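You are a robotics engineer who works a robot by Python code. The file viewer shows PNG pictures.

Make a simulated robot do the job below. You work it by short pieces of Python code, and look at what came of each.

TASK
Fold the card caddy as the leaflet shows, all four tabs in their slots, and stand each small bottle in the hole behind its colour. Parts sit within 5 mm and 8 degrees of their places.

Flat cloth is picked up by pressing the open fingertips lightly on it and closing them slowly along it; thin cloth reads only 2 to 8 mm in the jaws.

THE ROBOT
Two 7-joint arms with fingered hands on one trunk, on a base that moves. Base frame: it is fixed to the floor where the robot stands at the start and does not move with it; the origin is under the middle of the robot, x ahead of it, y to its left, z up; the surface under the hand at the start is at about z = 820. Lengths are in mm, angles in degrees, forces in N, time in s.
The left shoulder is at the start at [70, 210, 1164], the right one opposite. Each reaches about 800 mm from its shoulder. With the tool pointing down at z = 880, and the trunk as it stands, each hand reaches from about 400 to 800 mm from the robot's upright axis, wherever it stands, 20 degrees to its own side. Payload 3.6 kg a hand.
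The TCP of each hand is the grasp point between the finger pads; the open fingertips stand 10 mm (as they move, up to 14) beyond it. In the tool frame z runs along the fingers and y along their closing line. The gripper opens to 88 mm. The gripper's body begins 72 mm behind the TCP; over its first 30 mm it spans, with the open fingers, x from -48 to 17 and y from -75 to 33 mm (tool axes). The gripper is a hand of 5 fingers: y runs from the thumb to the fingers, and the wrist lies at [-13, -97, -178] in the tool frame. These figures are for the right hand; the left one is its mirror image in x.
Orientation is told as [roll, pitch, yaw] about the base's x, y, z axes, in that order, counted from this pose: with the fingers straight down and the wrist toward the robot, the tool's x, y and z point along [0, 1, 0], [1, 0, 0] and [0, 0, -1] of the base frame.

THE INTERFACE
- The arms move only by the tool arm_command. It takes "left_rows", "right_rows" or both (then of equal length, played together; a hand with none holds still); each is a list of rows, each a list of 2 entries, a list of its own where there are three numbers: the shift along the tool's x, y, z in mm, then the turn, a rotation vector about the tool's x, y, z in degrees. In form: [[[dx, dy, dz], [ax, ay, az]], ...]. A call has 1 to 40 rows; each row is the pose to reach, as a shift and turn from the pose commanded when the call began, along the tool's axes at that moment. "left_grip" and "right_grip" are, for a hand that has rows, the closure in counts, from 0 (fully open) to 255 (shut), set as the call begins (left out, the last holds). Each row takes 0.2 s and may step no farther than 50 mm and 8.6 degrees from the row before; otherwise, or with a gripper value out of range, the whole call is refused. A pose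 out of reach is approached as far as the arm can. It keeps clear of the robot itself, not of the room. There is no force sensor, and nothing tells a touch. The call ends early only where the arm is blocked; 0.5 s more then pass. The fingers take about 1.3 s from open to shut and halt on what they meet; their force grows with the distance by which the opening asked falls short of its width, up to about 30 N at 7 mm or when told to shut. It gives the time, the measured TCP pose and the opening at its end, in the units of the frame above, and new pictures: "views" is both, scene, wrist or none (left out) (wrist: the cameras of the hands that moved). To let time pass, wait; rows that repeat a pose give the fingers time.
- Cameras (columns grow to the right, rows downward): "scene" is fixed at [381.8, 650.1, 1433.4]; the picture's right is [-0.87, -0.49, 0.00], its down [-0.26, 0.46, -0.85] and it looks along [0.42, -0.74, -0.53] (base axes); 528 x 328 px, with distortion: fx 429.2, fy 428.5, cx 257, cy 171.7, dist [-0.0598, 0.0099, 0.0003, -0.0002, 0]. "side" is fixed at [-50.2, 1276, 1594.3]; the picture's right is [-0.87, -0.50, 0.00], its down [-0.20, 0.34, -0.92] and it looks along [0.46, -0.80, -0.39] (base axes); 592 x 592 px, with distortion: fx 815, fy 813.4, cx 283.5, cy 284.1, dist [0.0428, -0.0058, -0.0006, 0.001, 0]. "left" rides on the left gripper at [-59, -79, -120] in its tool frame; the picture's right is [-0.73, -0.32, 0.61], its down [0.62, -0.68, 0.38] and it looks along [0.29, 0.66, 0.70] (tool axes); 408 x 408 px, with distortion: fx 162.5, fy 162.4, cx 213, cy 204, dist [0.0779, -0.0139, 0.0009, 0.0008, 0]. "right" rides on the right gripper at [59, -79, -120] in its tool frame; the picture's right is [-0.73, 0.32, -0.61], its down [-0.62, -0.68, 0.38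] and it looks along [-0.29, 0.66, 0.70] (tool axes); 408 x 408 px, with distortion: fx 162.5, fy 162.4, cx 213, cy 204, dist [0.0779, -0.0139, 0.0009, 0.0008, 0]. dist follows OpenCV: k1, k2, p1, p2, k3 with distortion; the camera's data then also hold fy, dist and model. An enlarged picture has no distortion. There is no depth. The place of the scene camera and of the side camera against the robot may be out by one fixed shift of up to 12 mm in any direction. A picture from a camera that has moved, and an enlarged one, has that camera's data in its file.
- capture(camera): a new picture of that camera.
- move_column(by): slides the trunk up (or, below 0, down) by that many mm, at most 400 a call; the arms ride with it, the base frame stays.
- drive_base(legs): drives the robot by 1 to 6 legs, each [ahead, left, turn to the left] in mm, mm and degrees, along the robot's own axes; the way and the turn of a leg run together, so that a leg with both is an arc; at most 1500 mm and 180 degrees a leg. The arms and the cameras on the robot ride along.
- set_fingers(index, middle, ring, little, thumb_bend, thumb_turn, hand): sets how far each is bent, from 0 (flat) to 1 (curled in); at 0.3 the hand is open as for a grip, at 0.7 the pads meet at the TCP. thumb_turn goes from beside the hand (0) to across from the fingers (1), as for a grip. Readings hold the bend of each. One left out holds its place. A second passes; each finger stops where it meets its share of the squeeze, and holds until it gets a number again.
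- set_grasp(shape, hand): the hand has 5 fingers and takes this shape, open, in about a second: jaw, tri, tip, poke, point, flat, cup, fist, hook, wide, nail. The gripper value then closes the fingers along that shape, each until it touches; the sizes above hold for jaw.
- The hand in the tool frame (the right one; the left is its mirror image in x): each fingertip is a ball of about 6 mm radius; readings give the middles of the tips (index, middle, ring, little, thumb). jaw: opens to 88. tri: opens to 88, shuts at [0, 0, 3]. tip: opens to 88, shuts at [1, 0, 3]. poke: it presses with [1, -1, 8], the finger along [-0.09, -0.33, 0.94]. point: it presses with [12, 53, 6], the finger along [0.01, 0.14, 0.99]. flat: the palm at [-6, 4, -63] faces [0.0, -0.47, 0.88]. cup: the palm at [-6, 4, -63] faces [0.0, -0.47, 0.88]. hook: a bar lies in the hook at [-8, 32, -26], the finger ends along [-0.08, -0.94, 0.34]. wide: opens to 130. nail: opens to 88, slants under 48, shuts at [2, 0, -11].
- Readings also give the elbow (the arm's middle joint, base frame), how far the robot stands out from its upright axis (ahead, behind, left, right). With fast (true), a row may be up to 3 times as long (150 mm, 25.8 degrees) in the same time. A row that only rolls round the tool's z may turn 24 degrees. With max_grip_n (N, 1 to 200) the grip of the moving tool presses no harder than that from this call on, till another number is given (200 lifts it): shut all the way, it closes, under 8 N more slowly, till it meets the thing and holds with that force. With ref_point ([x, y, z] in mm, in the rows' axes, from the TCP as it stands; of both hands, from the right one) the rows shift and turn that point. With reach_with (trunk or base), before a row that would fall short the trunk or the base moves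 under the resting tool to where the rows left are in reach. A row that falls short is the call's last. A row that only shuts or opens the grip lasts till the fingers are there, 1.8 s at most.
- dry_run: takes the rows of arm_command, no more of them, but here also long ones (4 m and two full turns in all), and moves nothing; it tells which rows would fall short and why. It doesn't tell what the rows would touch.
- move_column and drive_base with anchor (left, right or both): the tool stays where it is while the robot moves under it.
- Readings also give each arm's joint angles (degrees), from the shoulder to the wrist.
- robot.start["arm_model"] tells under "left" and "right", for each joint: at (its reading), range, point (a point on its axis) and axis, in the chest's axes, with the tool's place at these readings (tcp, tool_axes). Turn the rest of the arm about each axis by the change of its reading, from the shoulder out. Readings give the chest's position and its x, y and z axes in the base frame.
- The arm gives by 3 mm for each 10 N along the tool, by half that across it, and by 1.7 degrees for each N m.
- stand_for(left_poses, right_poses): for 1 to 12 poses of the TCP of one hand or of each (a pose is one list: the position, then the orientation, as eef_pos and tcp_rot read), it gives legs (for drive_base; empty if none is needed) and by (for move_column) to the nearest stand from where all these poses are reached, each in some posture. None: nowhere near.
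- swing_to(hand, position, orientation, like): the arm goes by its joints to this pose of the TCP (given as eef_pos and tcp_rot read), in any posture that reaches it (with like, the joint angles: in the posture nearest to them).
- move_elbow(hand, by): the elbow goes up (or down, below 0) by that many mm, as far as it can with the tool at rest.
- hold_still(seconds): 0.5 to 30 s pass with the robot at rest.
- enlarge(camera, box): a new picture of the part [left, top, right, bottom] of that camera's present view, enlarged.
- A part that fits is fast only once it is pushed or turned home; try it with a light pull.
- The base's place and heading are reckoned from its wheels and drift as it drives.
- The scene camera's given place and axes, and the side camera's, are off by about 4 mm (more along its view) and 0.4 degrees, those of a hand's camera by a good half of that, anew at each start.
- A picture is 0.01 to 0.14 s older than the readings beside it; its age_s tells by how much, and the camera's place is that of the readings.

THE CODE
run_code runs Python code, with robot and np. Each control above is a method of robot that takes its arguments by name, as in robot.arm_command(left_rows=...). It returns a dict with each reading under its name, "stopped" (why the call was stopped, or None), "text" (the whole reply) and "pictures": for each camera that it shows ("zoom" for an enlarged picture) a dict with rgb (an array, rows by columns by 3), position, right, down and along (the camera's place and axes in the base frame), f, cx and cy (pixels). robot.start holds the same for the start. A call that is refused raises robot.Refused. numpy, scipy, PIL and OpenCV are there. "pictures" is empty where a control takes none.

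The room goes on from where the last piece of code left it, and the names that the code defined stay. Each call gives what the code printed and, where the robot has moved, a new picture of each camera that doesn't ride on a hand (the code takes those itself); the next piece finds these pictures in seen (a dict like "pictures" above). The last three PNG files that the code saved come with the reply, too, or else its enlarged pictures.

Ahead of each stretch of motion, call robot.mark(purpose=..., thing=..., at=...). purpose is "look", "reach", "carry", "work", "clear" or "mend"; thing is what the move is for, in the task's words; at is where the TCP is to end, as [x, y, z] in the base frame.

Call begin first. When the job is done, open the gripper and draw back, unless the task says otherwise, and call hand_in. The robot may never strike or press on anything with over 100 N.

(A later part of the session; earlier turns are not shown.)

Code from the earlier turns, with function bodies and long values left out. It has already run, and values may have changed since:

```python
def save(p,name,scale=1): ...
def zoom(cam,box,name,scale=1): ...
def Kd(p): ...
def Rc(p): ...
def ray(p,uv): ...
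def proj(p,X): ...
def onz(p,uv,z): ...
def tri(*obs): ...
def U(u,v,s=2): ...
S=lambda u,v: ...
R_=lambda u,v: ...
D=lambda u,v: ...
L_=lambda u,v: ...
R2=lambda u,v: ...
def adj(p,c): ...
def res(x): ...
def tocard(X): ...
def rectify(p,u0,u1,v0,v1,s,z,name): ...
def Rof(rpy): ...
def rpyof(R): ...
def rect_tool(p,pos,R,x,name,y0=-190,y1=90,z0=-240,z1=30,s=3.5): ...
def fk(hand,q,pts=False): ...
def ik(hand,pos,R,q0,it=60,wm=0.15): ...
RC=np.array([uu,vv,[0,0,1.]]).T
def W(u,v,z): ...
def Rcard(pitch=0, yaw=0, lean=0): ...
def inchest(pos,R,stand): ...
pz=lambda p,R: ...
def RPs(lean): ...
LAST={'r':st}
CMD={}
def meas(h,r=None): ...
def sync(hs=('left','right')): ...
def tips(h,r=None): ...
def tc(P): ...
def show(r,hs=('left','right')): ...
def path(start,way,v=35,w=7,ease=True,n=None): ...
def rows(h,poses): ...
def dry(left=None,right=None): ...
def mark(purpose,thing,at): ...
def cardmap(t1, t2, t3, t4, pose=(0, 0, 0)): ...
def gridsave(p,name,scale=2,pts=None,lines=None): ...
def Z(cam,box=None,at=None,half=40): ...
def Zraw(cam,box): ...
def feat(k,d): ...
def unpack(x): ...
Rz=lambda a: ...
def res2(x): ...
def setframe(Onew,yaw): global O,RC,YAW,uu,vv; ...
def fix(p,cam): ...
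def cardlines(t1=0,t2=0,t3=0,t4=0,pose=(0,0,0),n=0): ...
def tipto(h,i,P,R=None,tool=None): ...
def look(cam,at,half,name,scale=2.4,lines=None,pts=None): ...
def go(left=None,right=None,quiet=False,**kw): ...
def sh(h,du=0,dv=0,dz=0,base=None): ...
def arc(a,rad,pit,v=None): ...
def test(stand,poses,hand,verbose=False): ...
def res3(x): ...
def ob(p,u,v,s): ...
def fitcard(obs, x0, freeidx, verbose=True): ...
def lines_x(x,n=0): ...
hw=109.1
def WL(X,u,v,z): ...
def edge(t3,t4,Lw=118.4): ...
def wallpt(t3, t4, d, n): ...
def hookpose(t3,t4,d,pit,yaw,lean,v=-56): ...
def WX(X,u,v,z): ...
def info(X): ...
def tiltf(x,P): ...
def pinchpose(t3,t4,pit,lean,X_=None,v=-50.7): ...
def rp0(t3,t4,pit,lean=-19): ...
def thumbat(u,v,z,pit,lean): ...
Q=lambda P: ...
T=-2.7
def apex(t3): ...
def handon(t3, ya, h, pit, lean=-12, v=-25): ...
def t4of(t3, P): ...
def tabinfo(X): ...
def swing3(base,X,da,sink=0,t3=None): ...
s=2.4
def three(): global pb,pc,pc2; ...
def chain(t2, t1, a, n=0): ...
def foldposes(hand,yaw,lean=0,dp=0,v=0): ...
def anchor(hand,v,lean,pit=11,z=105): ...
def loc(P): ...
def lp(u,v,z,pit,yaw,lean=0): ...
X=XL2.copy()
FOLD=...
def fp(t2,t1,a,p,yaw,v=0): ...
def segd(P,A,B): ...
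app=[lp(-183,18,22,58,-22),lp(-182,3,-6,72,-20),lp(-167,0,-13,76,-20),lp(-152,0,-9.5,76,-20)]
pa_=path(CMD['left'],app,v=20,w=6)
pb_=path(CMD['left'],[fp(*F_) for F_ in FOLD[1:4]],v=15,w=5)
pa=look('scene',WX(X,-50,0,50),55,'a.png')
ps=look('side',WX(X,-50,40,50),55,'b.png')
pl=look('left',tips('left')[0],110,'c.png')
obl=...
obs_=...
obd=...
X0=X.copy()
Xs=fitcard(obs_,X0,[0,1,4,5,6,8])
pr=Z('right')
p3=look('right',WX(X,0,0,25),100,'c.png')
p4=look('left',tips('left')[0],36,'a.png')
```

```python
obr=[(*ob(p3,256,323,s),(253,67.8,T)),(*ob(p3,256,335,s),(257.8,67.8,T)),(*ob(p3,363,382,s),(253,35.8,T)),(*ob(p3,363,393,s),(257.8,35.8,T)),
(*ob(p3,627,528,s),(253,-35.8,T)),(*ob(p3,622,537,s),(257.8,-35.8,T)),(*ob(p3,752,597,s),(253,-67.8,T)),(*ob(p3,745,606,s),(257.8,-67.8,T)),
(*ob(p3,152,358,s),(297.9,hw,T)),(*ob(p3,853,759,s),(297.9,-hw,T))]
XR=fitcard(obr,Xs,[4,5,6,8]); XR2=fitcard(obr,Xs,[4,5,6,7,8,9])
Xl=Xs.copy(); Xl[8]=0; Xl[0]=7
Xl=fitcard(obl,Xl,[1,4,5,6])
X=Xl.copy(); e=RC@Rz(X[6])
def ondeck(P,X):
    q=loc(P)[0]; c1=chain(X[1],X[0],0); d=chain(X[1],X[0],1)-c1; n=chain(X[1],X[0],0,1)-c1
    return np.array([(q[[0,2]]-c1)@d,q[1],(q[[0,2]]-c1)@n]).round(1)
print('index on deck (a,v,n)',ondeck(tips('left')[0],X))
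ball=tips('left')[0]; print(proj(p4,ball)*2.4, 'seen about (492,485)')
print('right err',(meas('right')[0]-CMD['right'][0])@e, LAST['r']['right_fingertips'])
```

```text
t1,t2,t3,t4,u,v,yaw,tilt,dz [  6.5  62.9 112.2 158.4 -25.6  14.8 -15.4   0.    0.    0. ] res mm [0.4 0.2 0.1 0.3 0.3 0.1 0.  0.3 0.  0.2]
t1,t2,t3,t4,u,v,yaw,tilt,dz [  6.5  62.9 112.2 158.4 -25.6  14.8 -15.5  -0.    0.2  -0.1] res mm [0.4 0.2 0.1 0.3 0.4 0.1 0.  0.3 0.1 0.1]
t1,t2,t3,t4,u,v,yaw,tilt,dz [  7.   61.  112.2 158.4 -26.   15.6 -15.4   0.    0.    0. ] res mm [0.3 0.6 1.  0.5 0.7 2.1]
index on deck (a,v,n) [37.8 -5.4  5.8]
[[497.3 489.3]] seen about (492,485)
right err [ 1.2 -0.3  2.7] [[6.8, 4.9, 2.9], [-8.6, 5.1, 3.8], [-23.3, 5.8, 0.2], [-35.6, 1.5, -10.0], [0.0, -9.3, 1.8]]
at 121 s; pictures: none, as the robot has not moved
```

```python
r=robot.set_fingers(thumb_bend=0.72,hand='left'); LAST['r']=r; print(r['left_fingertips'],r['left_bend'])
LTH=np.array(r['left_fingertips'][4])
X[4]=-25.5; X[5]=15.3
F2=[(63,10,48,58,-15),(70,20,48,54,-14),(77,31,46.5,49,-13),(81,43,45,45,-12)]
pb_=path(CMD['left'],[fp(*F_,v=0.5) for F_ in F2],v=10,w=4)
rd=(CMD['right'][0]+[0,0,-3],CMD['right'][1])
mark('work','fold the caddy deck down',pb_[-1][0])
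r=go(left=pb_,right=[rd])
print(loc(tips('left')).round(1)); print(loc(tips('right')).round(1))
pa=look('scene',WX(X,-30,0,50),50,'a.png')
ps=look('side',WX(X,-30,20,50),55,'b.png')
pl=look('left',tips('left')[0],90,'c.png')
```

```text
[[-11.2, 48.0, 1.5], [7.7, -5.8, -48.8], [21.2, -8.4, -51.6], [30.7, -7.9, -55.5], [-2.0, 0.1, -0.9]] [0.33, 1.0, 1.0, 1.0, 0.8, 0.98]
t 125.5 stopped None
left tcp(card) [-98.2  56.9  49.9] open 42.3 q [ 31.  11. -68.  92. -33. -28.  66.] err [0.3 1.4 1.2] [-0.1 -0.4 -0.1]
   tips tool [[-12.1, 53.1, -0.9], [7.7, -5.8, -48.8], [21.2, -8.4, -51.6], [30.7, -7.9, -55.5], [-0.8, -2.8, 1.0]] bend [0.29, 1.0, 1.0, 1.0, 0.74, 1.0]
right tcp(card) [-32.8 -20.7 110. ] open 1.4 q [ 56.  69. -76. 118.  20. -49. 104.] err [ 1.1 -0.   5.5] [-0.2 -0.4  0.4]
   tips tool [[6.8, 4.9, 2.9], [-8.6, 5.1, 3.8], [-23.3, 5.8, 0.2], [-35.9, 1.3, -11.2], [1.0, -9.1, 1.3]] bend [0.7, 0.7, 0.71, 0.72, 0.66, 1.0]
[[ -47.9    1.2   88.3]
 [-117.5   36.4   80. ]
 [-118.4   50.4   80.1]
 [-118.8   60.2   83.2]
 [ -82.6   20.2   47.2]]
[[  6.4 -28.8 111.5]
 [  9.5 -41.8 103.7]
 [ 12.5 -56.2 100.2]
 [  8.9 -73.1 103.5]
 [ -6.4 -36.1 107.5]]
at 125 s; pictures: scene, side, a.png, b.png, c.png
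```

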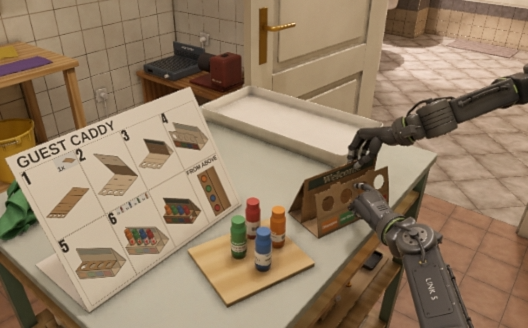

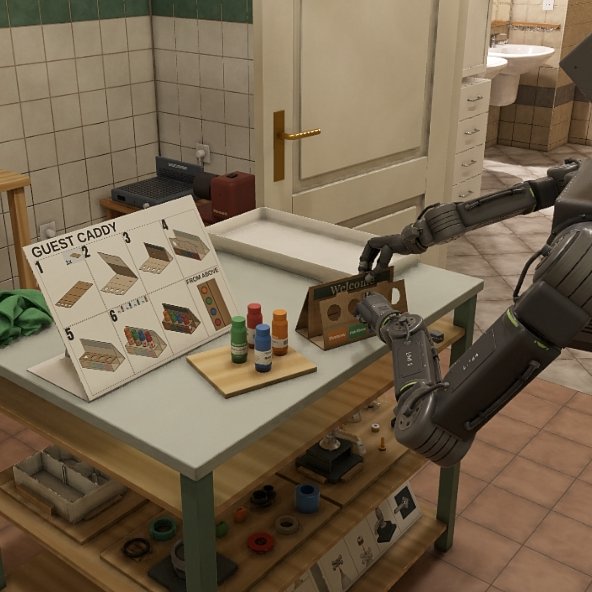

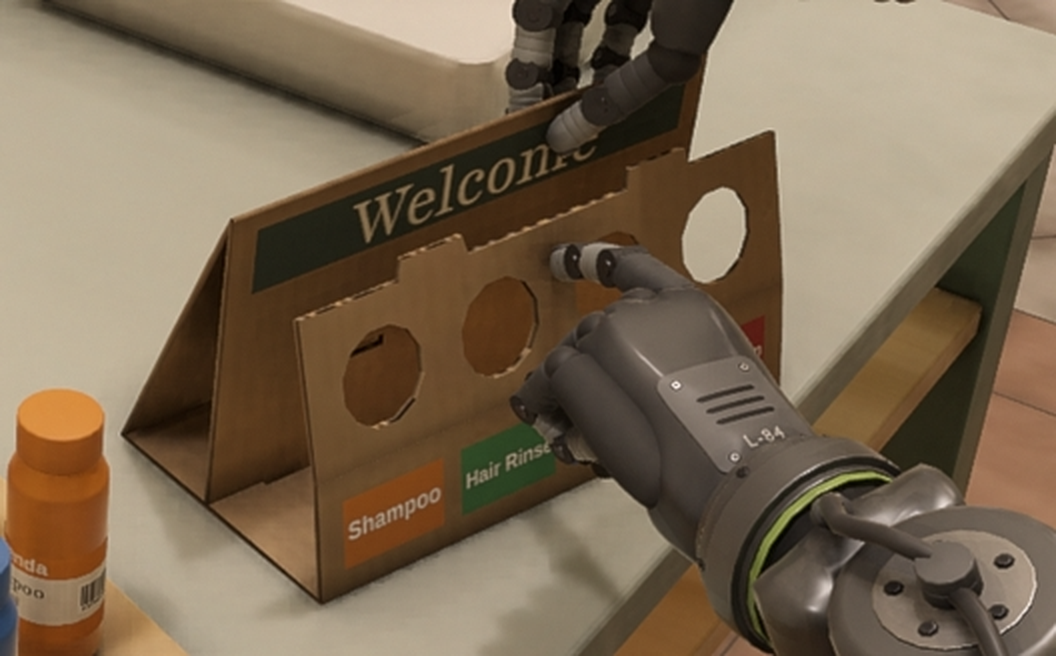

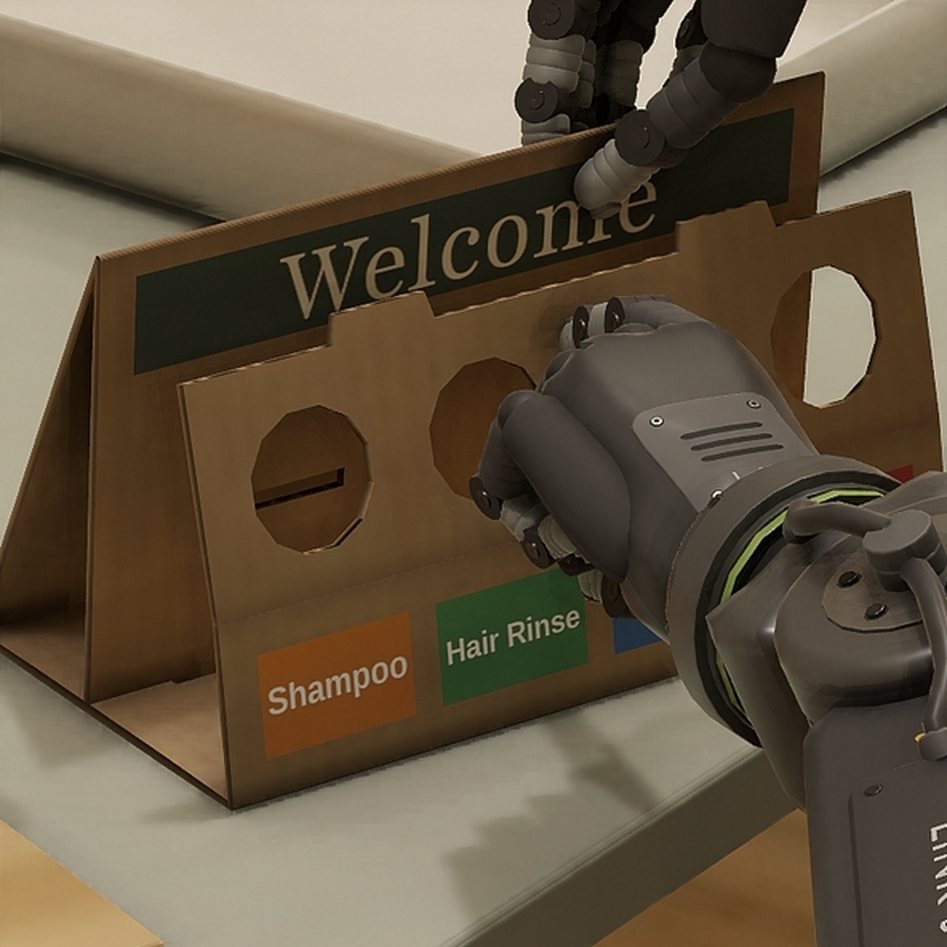

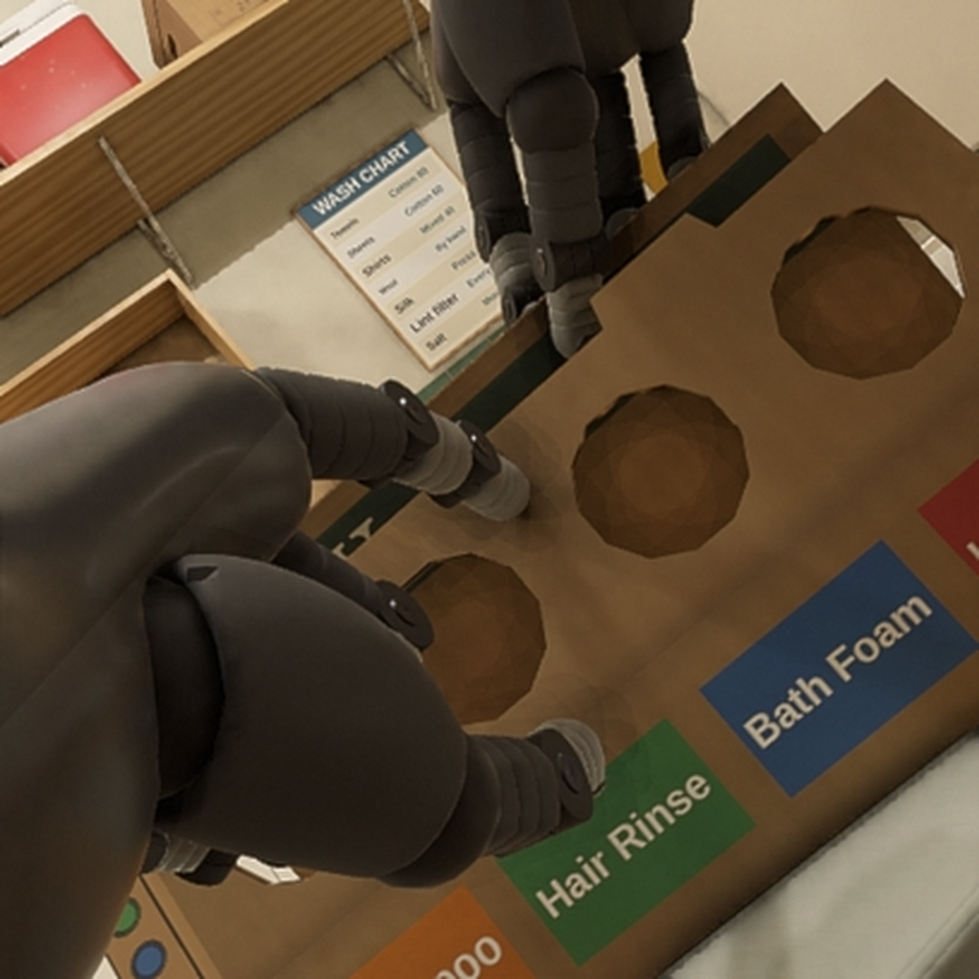

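```python
obs_=[(*ob(pa,121,434,2),(48.6,hw,T)),(*ob(pa,322,603,2),(-59.1,hw,T)),(*ob(pa,298,322,2),(-162.9,hw,T)),(*ob(pa,776,132,2),(-162.9,-hw,T)),(*ob(pa,233,219,2),(179.7,hw,T)),(*ob(pa,209,502,2),(297.9,hw,T)),(*ob(pa,318,484,2),(-104.8,hw,T))]
obd=[(*ob(ps,233,810,1.6),(-59.1,hw,T)),(*ob(ps,184,388,1.6),(-162.9,hw,T)),(*ob(ps,911,192,1.6),(-162.9,-hw,T)),(*ob(ps,100,258,1.6),(179.7,hw,T)),(*ob(ps,825,72,1.6),(179.7,-hw,T)),(*ob(ps,89,704,1.6),(297.9,hw,T)),(*ob(ps,219,625,1.6),(-104.8,hw,T))]
X0=X.copy(); X0[0]=15; X0[1]=95
Xs=fitcard(obs_,X0,[0,1,4,5,6,8]); Xd=fitcard(obd,X0,[0,1,4,5,6,8]); Xa=fitcard(obs_+obd,X0,[0,1,4,5,6,7,8,9])
obl=[(*ob(pl,886,78,s),(-162.9,-hw,T)),(*ob(pl,718,228,s),(-162.9,-66.8,T)),(*ob(pl,690,212,s),(-169.9,-64.0,T)),(*ob(pl,590,300,s),(-169.9,-39.6,T)),(*ob(pl,601,328,s),(-162.9,-36.8,T)),(*ob(pl,782,81,s),(179.7,-hw,T))]
Xl=Xa.copy(); Xl[7:]=0; Xl=fitcard(obl,Xl,[1,4,5,6])
X=Xl.copy(); e=RC@Rz(X[6]); print('index on deck',ondeck(tips('left')[0],X),'tab tip',chain(X[1],X[0],65),'thumb',loc(tips('left')[4]))
print(LAST['r']['text'])
```

```text
t1,t2,t3,t4,u,v,yaw,tilt,dz [  7.7  97.7 112.2 158.4 -23.4  17.7 -16.7   0.   -0.4   0. ] res mm [0.7 0.9 0.5 0.4 0.3 0.5 0.5]
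t1,t2,t3,t4,u,v,yaw,tilt,dz [  7.4  98.3 112.2 158.4 -26.6  21.2 -16.6   0.    1.2   0. ] res mm [0.4 0.6 0.3 0.1 0.4 0.7 0.6]
t1,t2,t3,t4,u,v,yaw,tilt,dz [  7.5  98.1 112.2 158.4 -23.   16.6 -16.7   0.2  -1.3  -0.1] res mm [0.9 0.9 0.4 0.2 0.3 0.6 0.6 0.7 0.5 0.2 0.1 0.6 0.8 0.5]
t1,t2,t3,t4,u,v,yaw,tilt,dz [  7.5 102.  112.2 158.4 -28.8  14.8 -16.2   0.    0.    0. ] res mm [1.1 0.6 1.6 1.2 0.7 3.2]
index on deck [43.7  2.  10.6] tab tip [-27.8 104.8] thumb [[-79.8  20.6  47.2]]
time: 125.5
left_eef_pos: [556.4, -101.6, 872.2]
left_tcp_rot: [0.1, -45.4, -38.7]
left_opening: 42.3
left_shape: fingers
left_bend: [0.29, 1.0, 1.0, 1.0, 0.74, 1.0]
left_fingertips: [[-12.1, 53.1, -0.9], [7.7, -5.8, -48.8], [21.2, -8.4, -51.6], [30.7, -7.9, -55.5], [-0.8, -2.8, 1.0]]
left_joint angles: [30.6, 10.9, -68.1, 92.5, -33.1, -28.3, 66.1]
left_elbow: [274.9, 286.8, 933.1]
right_eef_pos: [605.7, -190.3, 932.3]
right_tcp_rot: [27.9, -11.4, -20.6]
right_opening: 1.4
right_shape: jaw
right_bend: [0.7, 0.7, 0.71, 0.72, 0.66, 1.0]
right_fingertips: [[6.8, 4.9, 2.9], [-8.6, 5.1, 3.8], [-23.3, 5.8, 0.2], [-35.9, 1.3, -11.2], [1.0, -9.1, 1.3]]
right_joint angles: [56.2, 68.8, -75.6, 118.3, 19.9, -48.8, 104.0]
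right_elbow: [253.3, -445.1, 1117.2]
left joints allow a turn about the tool's z of: [180.0, -40.0]
right joints allow a turn about the tool's z of: [100.0, -350.0]
trunk travel left (down, up): [-725.0, 215.0]
robot x, y, heading: [45.7, 33.0, 2.7]
stands out: [574.0, 267.0, 307.0, 556.0]
chest position: [48.8, 33.0, 1189.2]
chest axes: [[0.9989, 0.0473, -0.0006], [-0.0473, 0.9989, 0.0005], [0.0006, -0.0005, 1.0]]
at 125 s; pictures: none, as the robot has not moved
```

```python
X=Xa.copy(); X[7:]=0; X[4]=-23.4; X[5]=15; e=RC@Rz(X[6])
print(loc(tips('left')).round(1))
way=[lp(-78,4,83,43,-12),lp(-108,8,72,40,-12),lp(-132,18,68,35,-12),lp(-142,32,100,22,-11),lp(-125,42,125,10,-10)]
pth=path(CMD['left'],way,v=22,w=6)
dry(left=pth)
mark('mend','caddy deck, to pinch and crease it',way[-1][0])
r=go(left=pth)
print(loc(tips('left')).round(1))
pa=look('scene',WX(X,-50,0,50),55,'a.png')
ps=look('side',WX(X,-50,20,50),58,'b.png')
pl=Z('left'); save(pl,'c.png',2.4)
```

```text
[[ -50.    -0.2   88.3]
 [-120.4   33.4   80. ]
 [-121.6   47.4   80.1]
 [-122.2   57.2   83.2]
 [ -85.1   18.1   47.2]]
every row is in reach
left fingertips at the last pose, as now bent (base frame): [[532.0, -63.0, 949.0], [491.0, -6.0, 985.0], [497.0, 6.0, 988.0], [503.0, 14.0, 992.0], [495.0, -20.0, 937.0]]
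t 128.2 stopped None
left tcp(card) [-172.1  124.7  116.2] open 41.2 q [ 56.  22. -73. 118.  28. -73.  47.] err [-0.1  0.2 -0. ] [-0.  -0.1  0.1]
   tips tool [[-10.8, 52.4, -0.1], [7.7, -5.8, -48.8], [21.2, -8.4, -51.6], [30.7, -7.9, -55.5], [-0.8, -2.8, 1.0]] bend [0.3, 1.0, 1.0, 1.0, 0.74, 1.0]
[[-125.    42.8  125.5]
 [-186.7   72.3  163.2]
 [-187.4   86.1  165.5]
 [-185.9   95.5  169.4]
 [-176.7   61.9  114.7]]
at 128 s; pictures: scene, side, a.png, b.png, c.png
```

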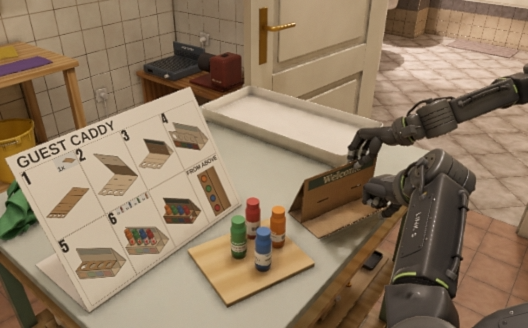

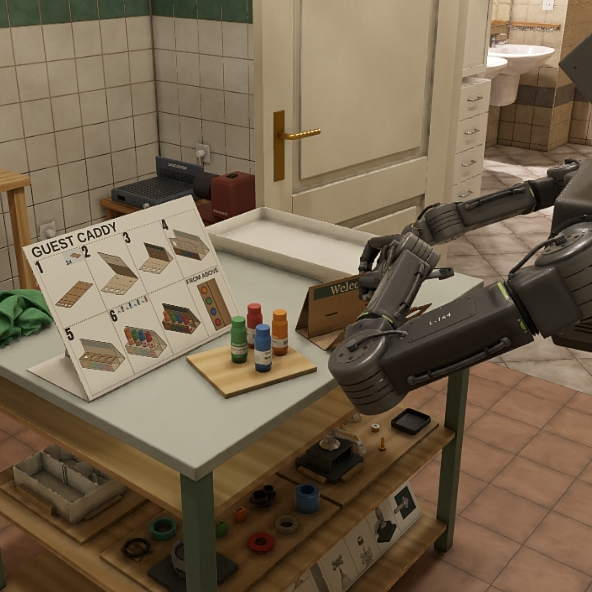

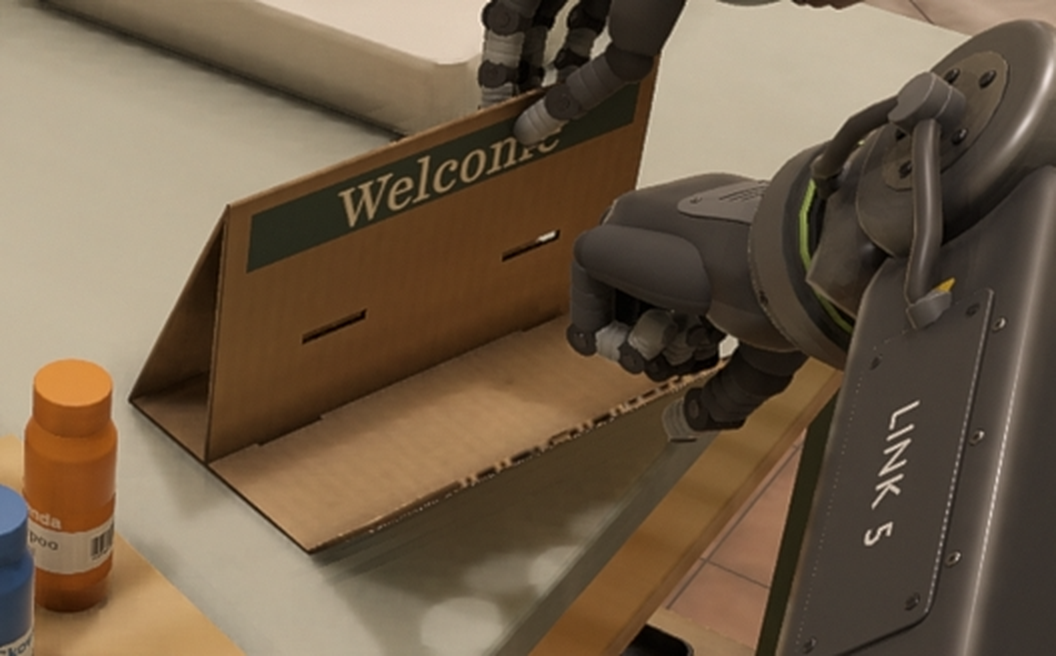

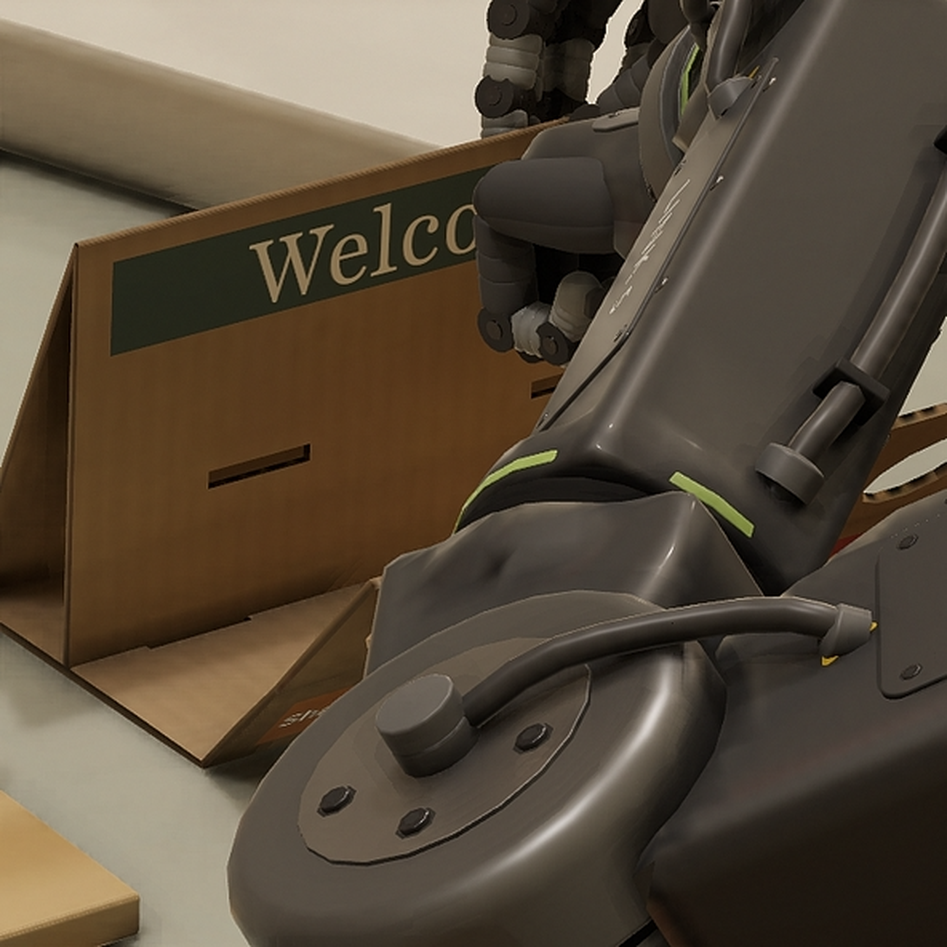

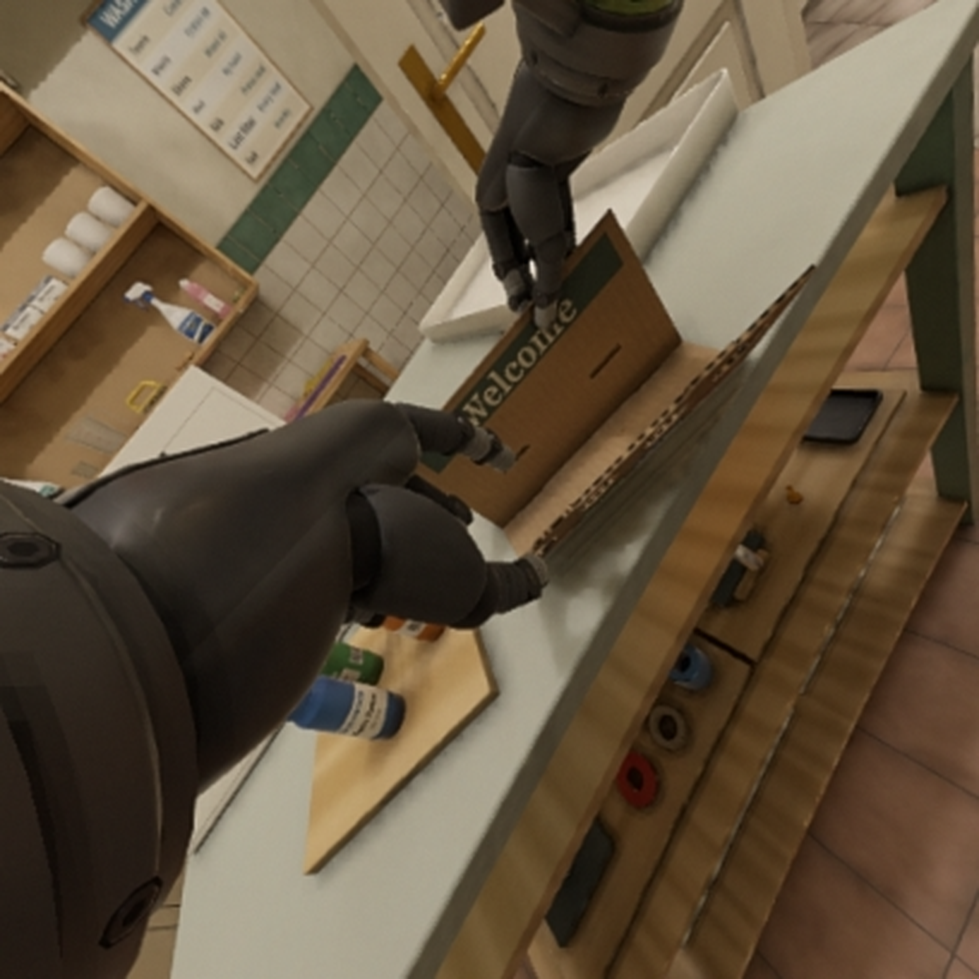

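```python
p1=look('left',WX(X,-110,-30,50),85,'a.png')
p3=look('right',WX(X,-50,0,40),150,'c.png')
```

```text
at 128 s; pictures: a.png, c.png
```

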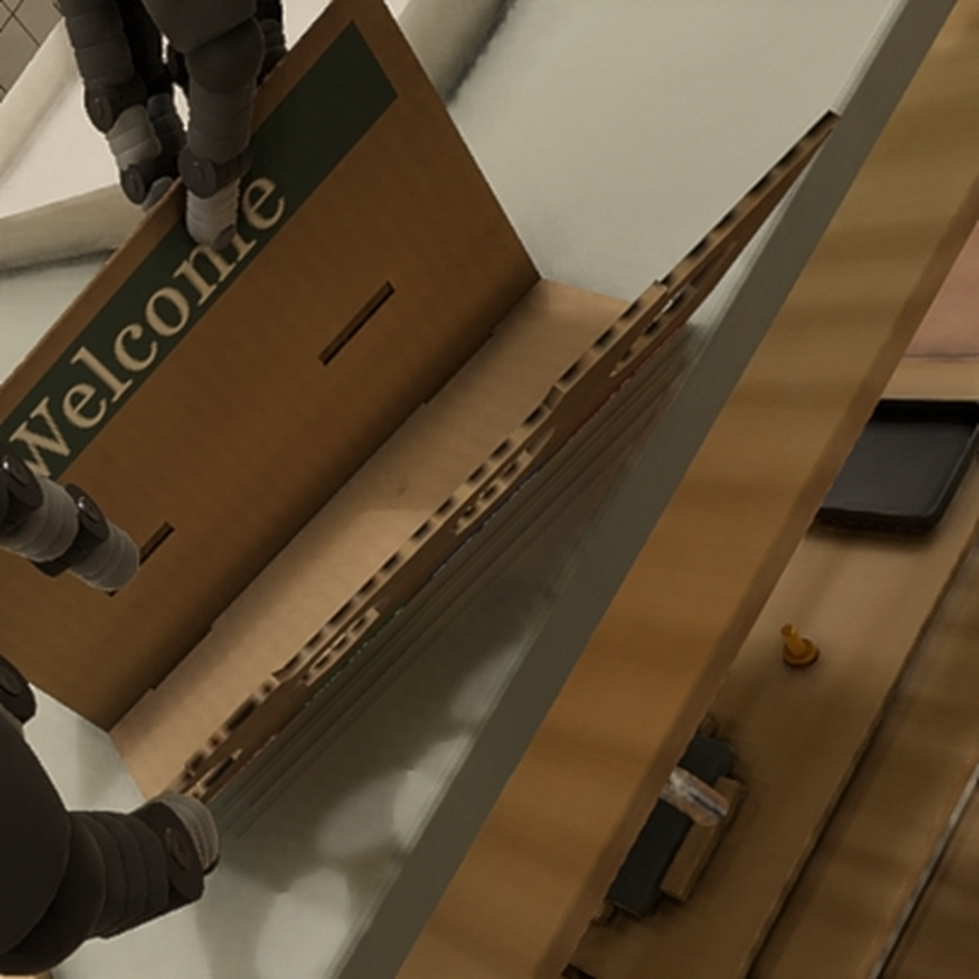

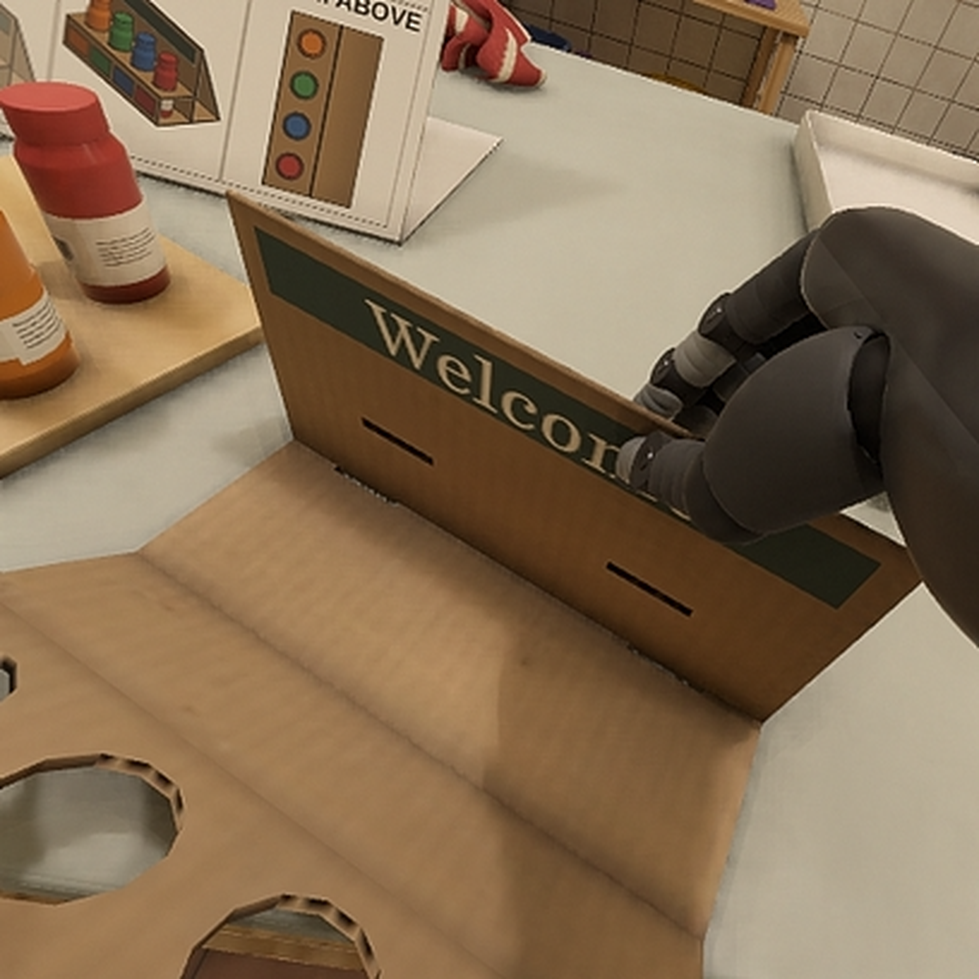

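```python
obr=[(*ob(p3,362,418,s),(253,67.8,T)),(*ob(p3,434,465,s),(257.8,35.8,T)),(*ob(p3,610,562,s),(253,-35.8,T)),(*ob(p3,689,617,s),(257.8,-67.8,T)),
(*ob(p3,295,440,s),(297.9,hw,T)),(*ob(p3,762,723,s),(297.9,-hw,T)),(*ob(p3,135,551,s),(-58.9,hw)),(*ob(p3,703,938,s),(-58.9,-hw))]
X0=X.copy(); X0[0]=3; X0[1]=48
XR=fitcard(obr,X0,[4,5,6,8])
obl=[(*ob(p1,540,278,s),(297.9,-hw,T)),(*ob(p1,107,731,s),(297.9,hw,T)),(*ob(p1,388,281,s),(253,-67.8,T)),(*ob(p1,396,291,s),(257.8,-67.8,T)),(*ob(p1,317,357,s),(253,-35.8,T)),(*ob(p1,326,367,s),(257.8,-35.8,T)),(*ob(p1,167,521,s),(253,35.8,T)),
(*ob(p1,830,110,s),(-162.9,-hw)),(*ob(p1,841,117,s),(-162.9,-hw,T)),(*ob(p1,654,281,s),(-169.9,-64)),(*ob(p1,554,386,s),(-169.9,-39.6))]
XL=fitcard(obl,X0,[0,1,4,5,6,8])
obs_=[(*ob(pa,127,402,2),(48.6,hw,T)),(*ob(pa,310,554,2),(-59.1,hw,T)),(*ob(pa,229,205,2),(179.7,hw,T)),(*ob(pa,208,464,2),(297.9,hw,T))]
Xs=fitcard(obs_,XL,[4,5,6,8])
X=XL.copy(); X[8]=0; e=RC@Rz(X[6])
print(chain(X[1],X[0],50),chain(X[1],X[0],58),chain(X[1],X[0],65))
PT=np.array([-2.5,2,3.])
def pp(t2,t1,a,pit,yaw=-8,v=51.8):
    q=chain(t2,t1,a); R=Rcard(pit,X[6]+yaw,0); return (WX(X,q[0],v,q[1])-R@PT,R)
CR=[(X[1],X[0],50,12),(52,18,50,2),(50,38,50,-6),(42,60,50,-12),(32,80,50,-16),(23,97,50,-18)]
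for c in CR: print(c,chain(*c[:3]).round(1))
dry(left=[pp(*c) for c in CR])
print(test((48.8,33,2.7,1189),[pp(*c) for c in CR],'left',True))
```

```text
t1,t2,t3,t4,u,v,yaw,tilt,dz [  3.   48.  112.2 158.4 -26.   15.8 -16.5   0.   -1.1   0. ] res mm [0.6 0.6 0.6 0.4 0.6 0.2 1.5 0.1]
t1,t2,t3,t4,u,v,yaw,tilt,dz [  1.3  48.4 112.2 158.4 -25.9  14.6 -16.6   0.    0.7   0. ] res mm [0.7 0.9 0.5 0.3 0.1 0.4 0.4 0.4 0.4 0.4 0.9]
t1,t2,t3,t4,u,v,yaw,tilt,dz [  1.3  48.4 112.2 158.4 -21.   17.3 -15.2   0.   -0.2   0. ] res mm [0.1 0.2 0.1 0.2]
[-121.9   71. ] [-127.1   77.1] [-131.6   82.5]
(np.float64(48.3580955422502), np.float64(1.2679061722293128), 50, 12) [-121.9   71. ]
(52, 18, 50, 2) [-104.4   81.8]
(50, 38, 50, -6) [-90.2  83.8]
(42, 60, 50, -12) [-82.7  78.3]
(32, 80, 50, -16) [-79.2  69.3]
(23, 97, 50, -18) [-76.3  59.9]
every row is in reach
left fingertips at the last pose, as now bent (base frame): [[611.0, -111.0, 870.0], [589.0, -72.0, 933.0], [596.0, -61.0, 938.0], [603.0, -54.0, 941.0], [574.0, -72.0, 886.0]]
[ 59.  17. -82. 104.  23. -62.  53.] 0.0 19
[ 74.  11. -91.  94.  44. -61.  53.] 0.0 20
[ 81.   6. -96.  83.  59. -60.  48.] 0.0 21
[ 83.   1. -98.  74.  69. -61.  41.] 0.0 20
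[ 83.  -3. -98.  67.  74. -62.  36.] 0.0 19
[ 81.  -5. -98.  62.  76. -63.  33.] 0.0 18
[19. 20. 21. 20. 19. 18.]
at 128 s; pictures: scene, side
```

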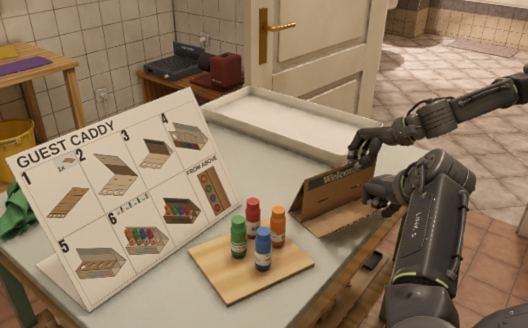

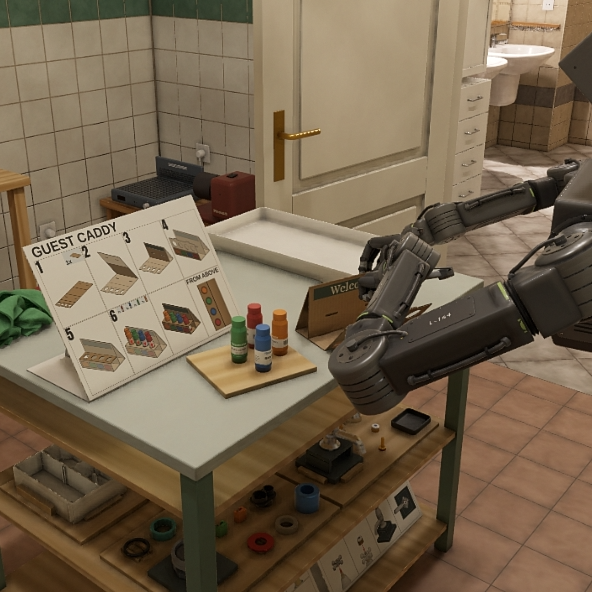

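```python
LTH=np.array([-0.8,-2.8,1.0])
def tp_(u,v,z,pit,yaw=-8):
    R=Rcard(pit,X[6]+yaw,0); return (WX(X,u,v,z)-R@LTH,R)
q=chain(X[1],X[0],54.5,8.5); print(q)
way=[tp_(q[0]-19,55,q[1]+13,12),tp_(q[0],54,q[1],12)]
pth=path(CMD['left'],way,v=16,w=6)
mark('reach','caddy deck, free edge',way[-1][0])
r=go(left=pth,max_grip_n=22)
pl0=look('left',tips('left')[4],70,'b.png')
r=robot.set_fingers(index=0.85,thumb_bend=0.76,hand='left'); LAST['r']=r; print(r['left_fingertips'],r['left_bend'],r['left_elbow'])
print(loc(tips('left')).round(1)); print(ondeck(tips('left')[0],X),ondeck(tips('left')[4],X))
pl=look('left',tips('left')[4],70,'c.png')
pa=look('scene',WX(X,-90,50,50),35,'a.png')
```

```text
[-131.3   69. ]
t 129.9 stopped None
left tcp(card) [-132.7  104.    68.9] open 41.2 q [ 52.  16. -76. 105.  21. -65.  47.] err [ 0.9  0.4 -1.7] [ 0.2  0.1 -0.2]
   tips tool [[-10.8, 52.4, -0.1], [7.7, -5.8, -48.8], [21.2, -8.4, -51.6], [30.7, -7.9, -55.5], [-0.8, -2.8, 1.0]] bend [0.3, 1.0, 1.0, 1.0, 0.74, 1.0]
[[-6.9, 15.9, 2.0], [7.7, -5.8, -48.8], [21.2, -8.4, -51.6], [30.7, -7.9, -55.5], [-1.8, 1.0, -0.7]] [0.62, 1.0, 1.0, 1.0, 0.74, 1.0] [348.8, 313.5, 1007.6]
[[-112.4   45.    70.5]
 [-141.7   63.7  115.9]
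 [-142.9   77.5  118.1]
 [-141.9   87.   122.1]
 [-126.7   52.2   70.1]]
[43.5 45.  -6.9] [52.4 52.2  4.2]
at 131 s; pictures: scene, side, b.png, c.png, a.png
```

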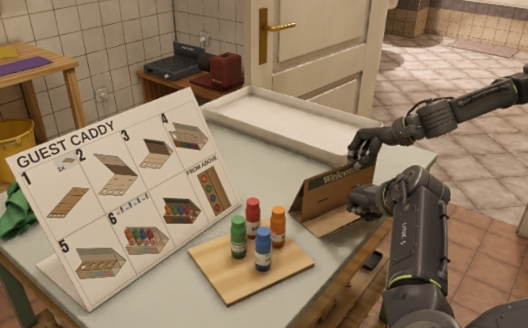

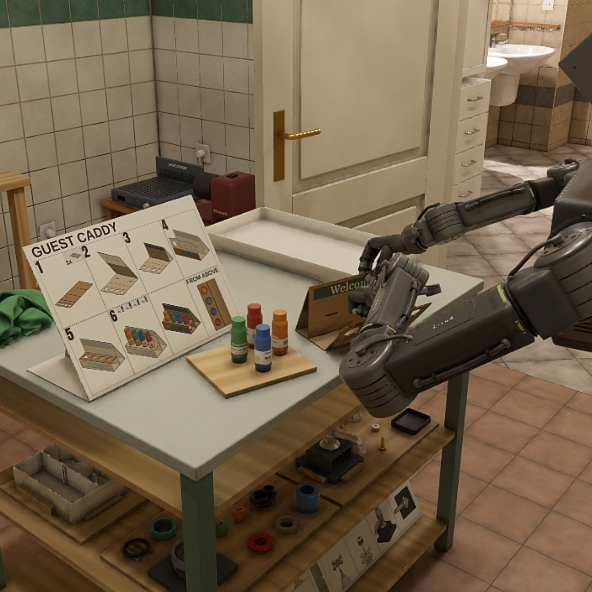

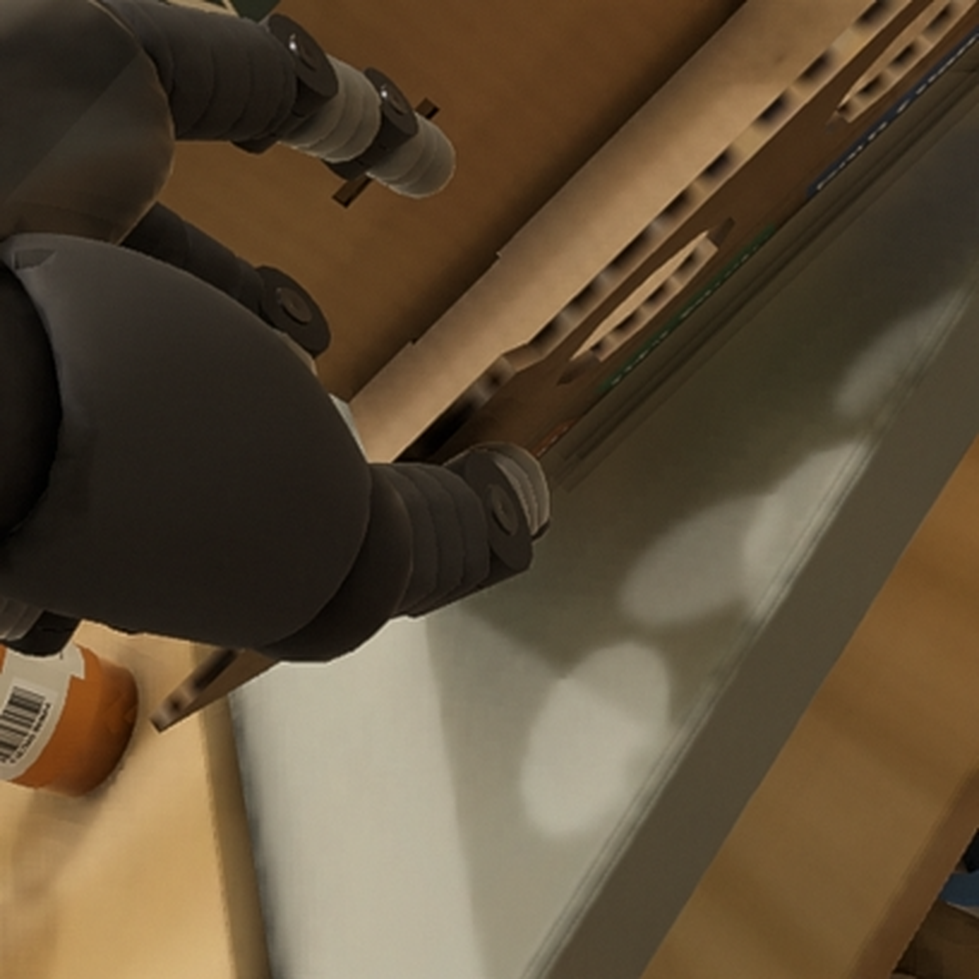

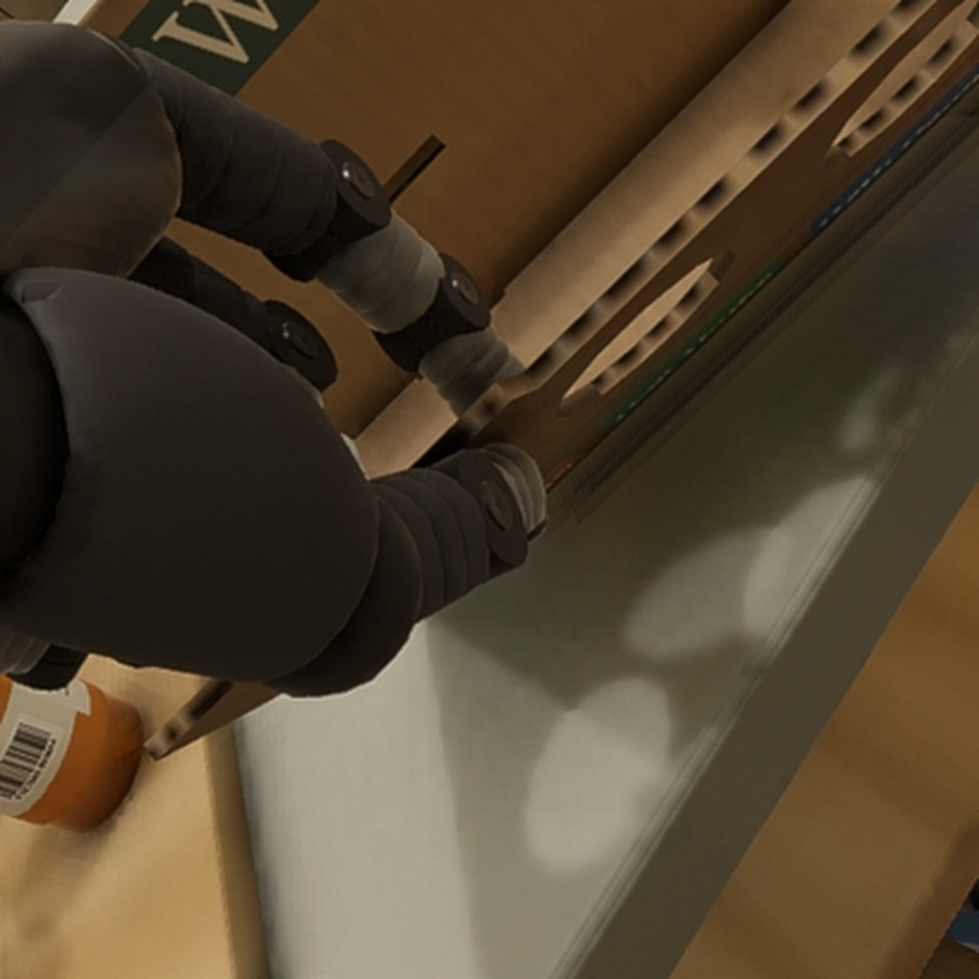

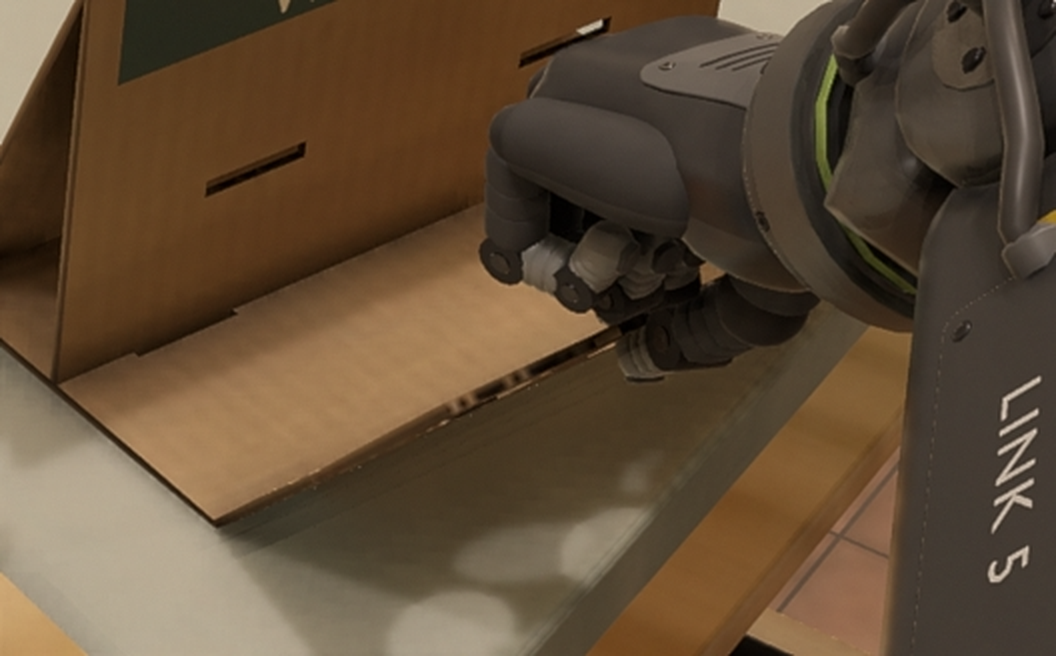

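```python
PT=np.array([-4,7,1.])
def pp(t2,t1,a,pit,yaw=-8,v=49):
    q=chain(t2,t1,a); R=Rcard(pit,X[6]+yaw,0); return (WX(X,q[0],v,q[1])-R@PT,R)
CR=[(50,18,47.5,2),(48,38,47,-6),(42,60,47,-12),(32,80,47,-16),(23,97,47,-18)]
pth=path(CMD['left'],[pp(*c) for c in CR[:3]],v=9,w=4)
mark('work','crease the caddy deck',pth[-1][0])
r=go(left=pth)
print(loc(tips('left')).round(1),r['left_elbow'])
pl=Z('left'); save(pl,'c.png',2.4)
pa=look('scene',WX(X,-50,20,50),50,'a.png')
ps=look('side',WX(X,-50,20,50),58,'b.png')
```

```text
t 133.7 stopped None
left tcp(card) [-94.7  90.4  81.6] open 0.0 q [ 71.   2. -82.  77.  55. -72.  37.] err [ 1.4 -1.4  3.8] [-0.6 -0.5 -0.1]
   tips tool [[-6.8, 12.4, -0.1], [7.7, -5.8, -48.8], [21.2, -8.4, -51.6], [30.7, -7.9, -55.5], [-2.3, -0.6, 1.9]] bend [0.68, 1.0, 1.0, 1.0, 0.7, 1.0]
[[-76.5  44.5  79.3]
 [-82.6  60.3 130.5]
 [-82.7  74.  133.7]
 [-80.2  83.2 137.4]
 [-88.9  50.8  79.8]] [400.1, 243.0, 1093.9]
at 134 s; pictures: scene, side, c.png, a.png, b.png
```

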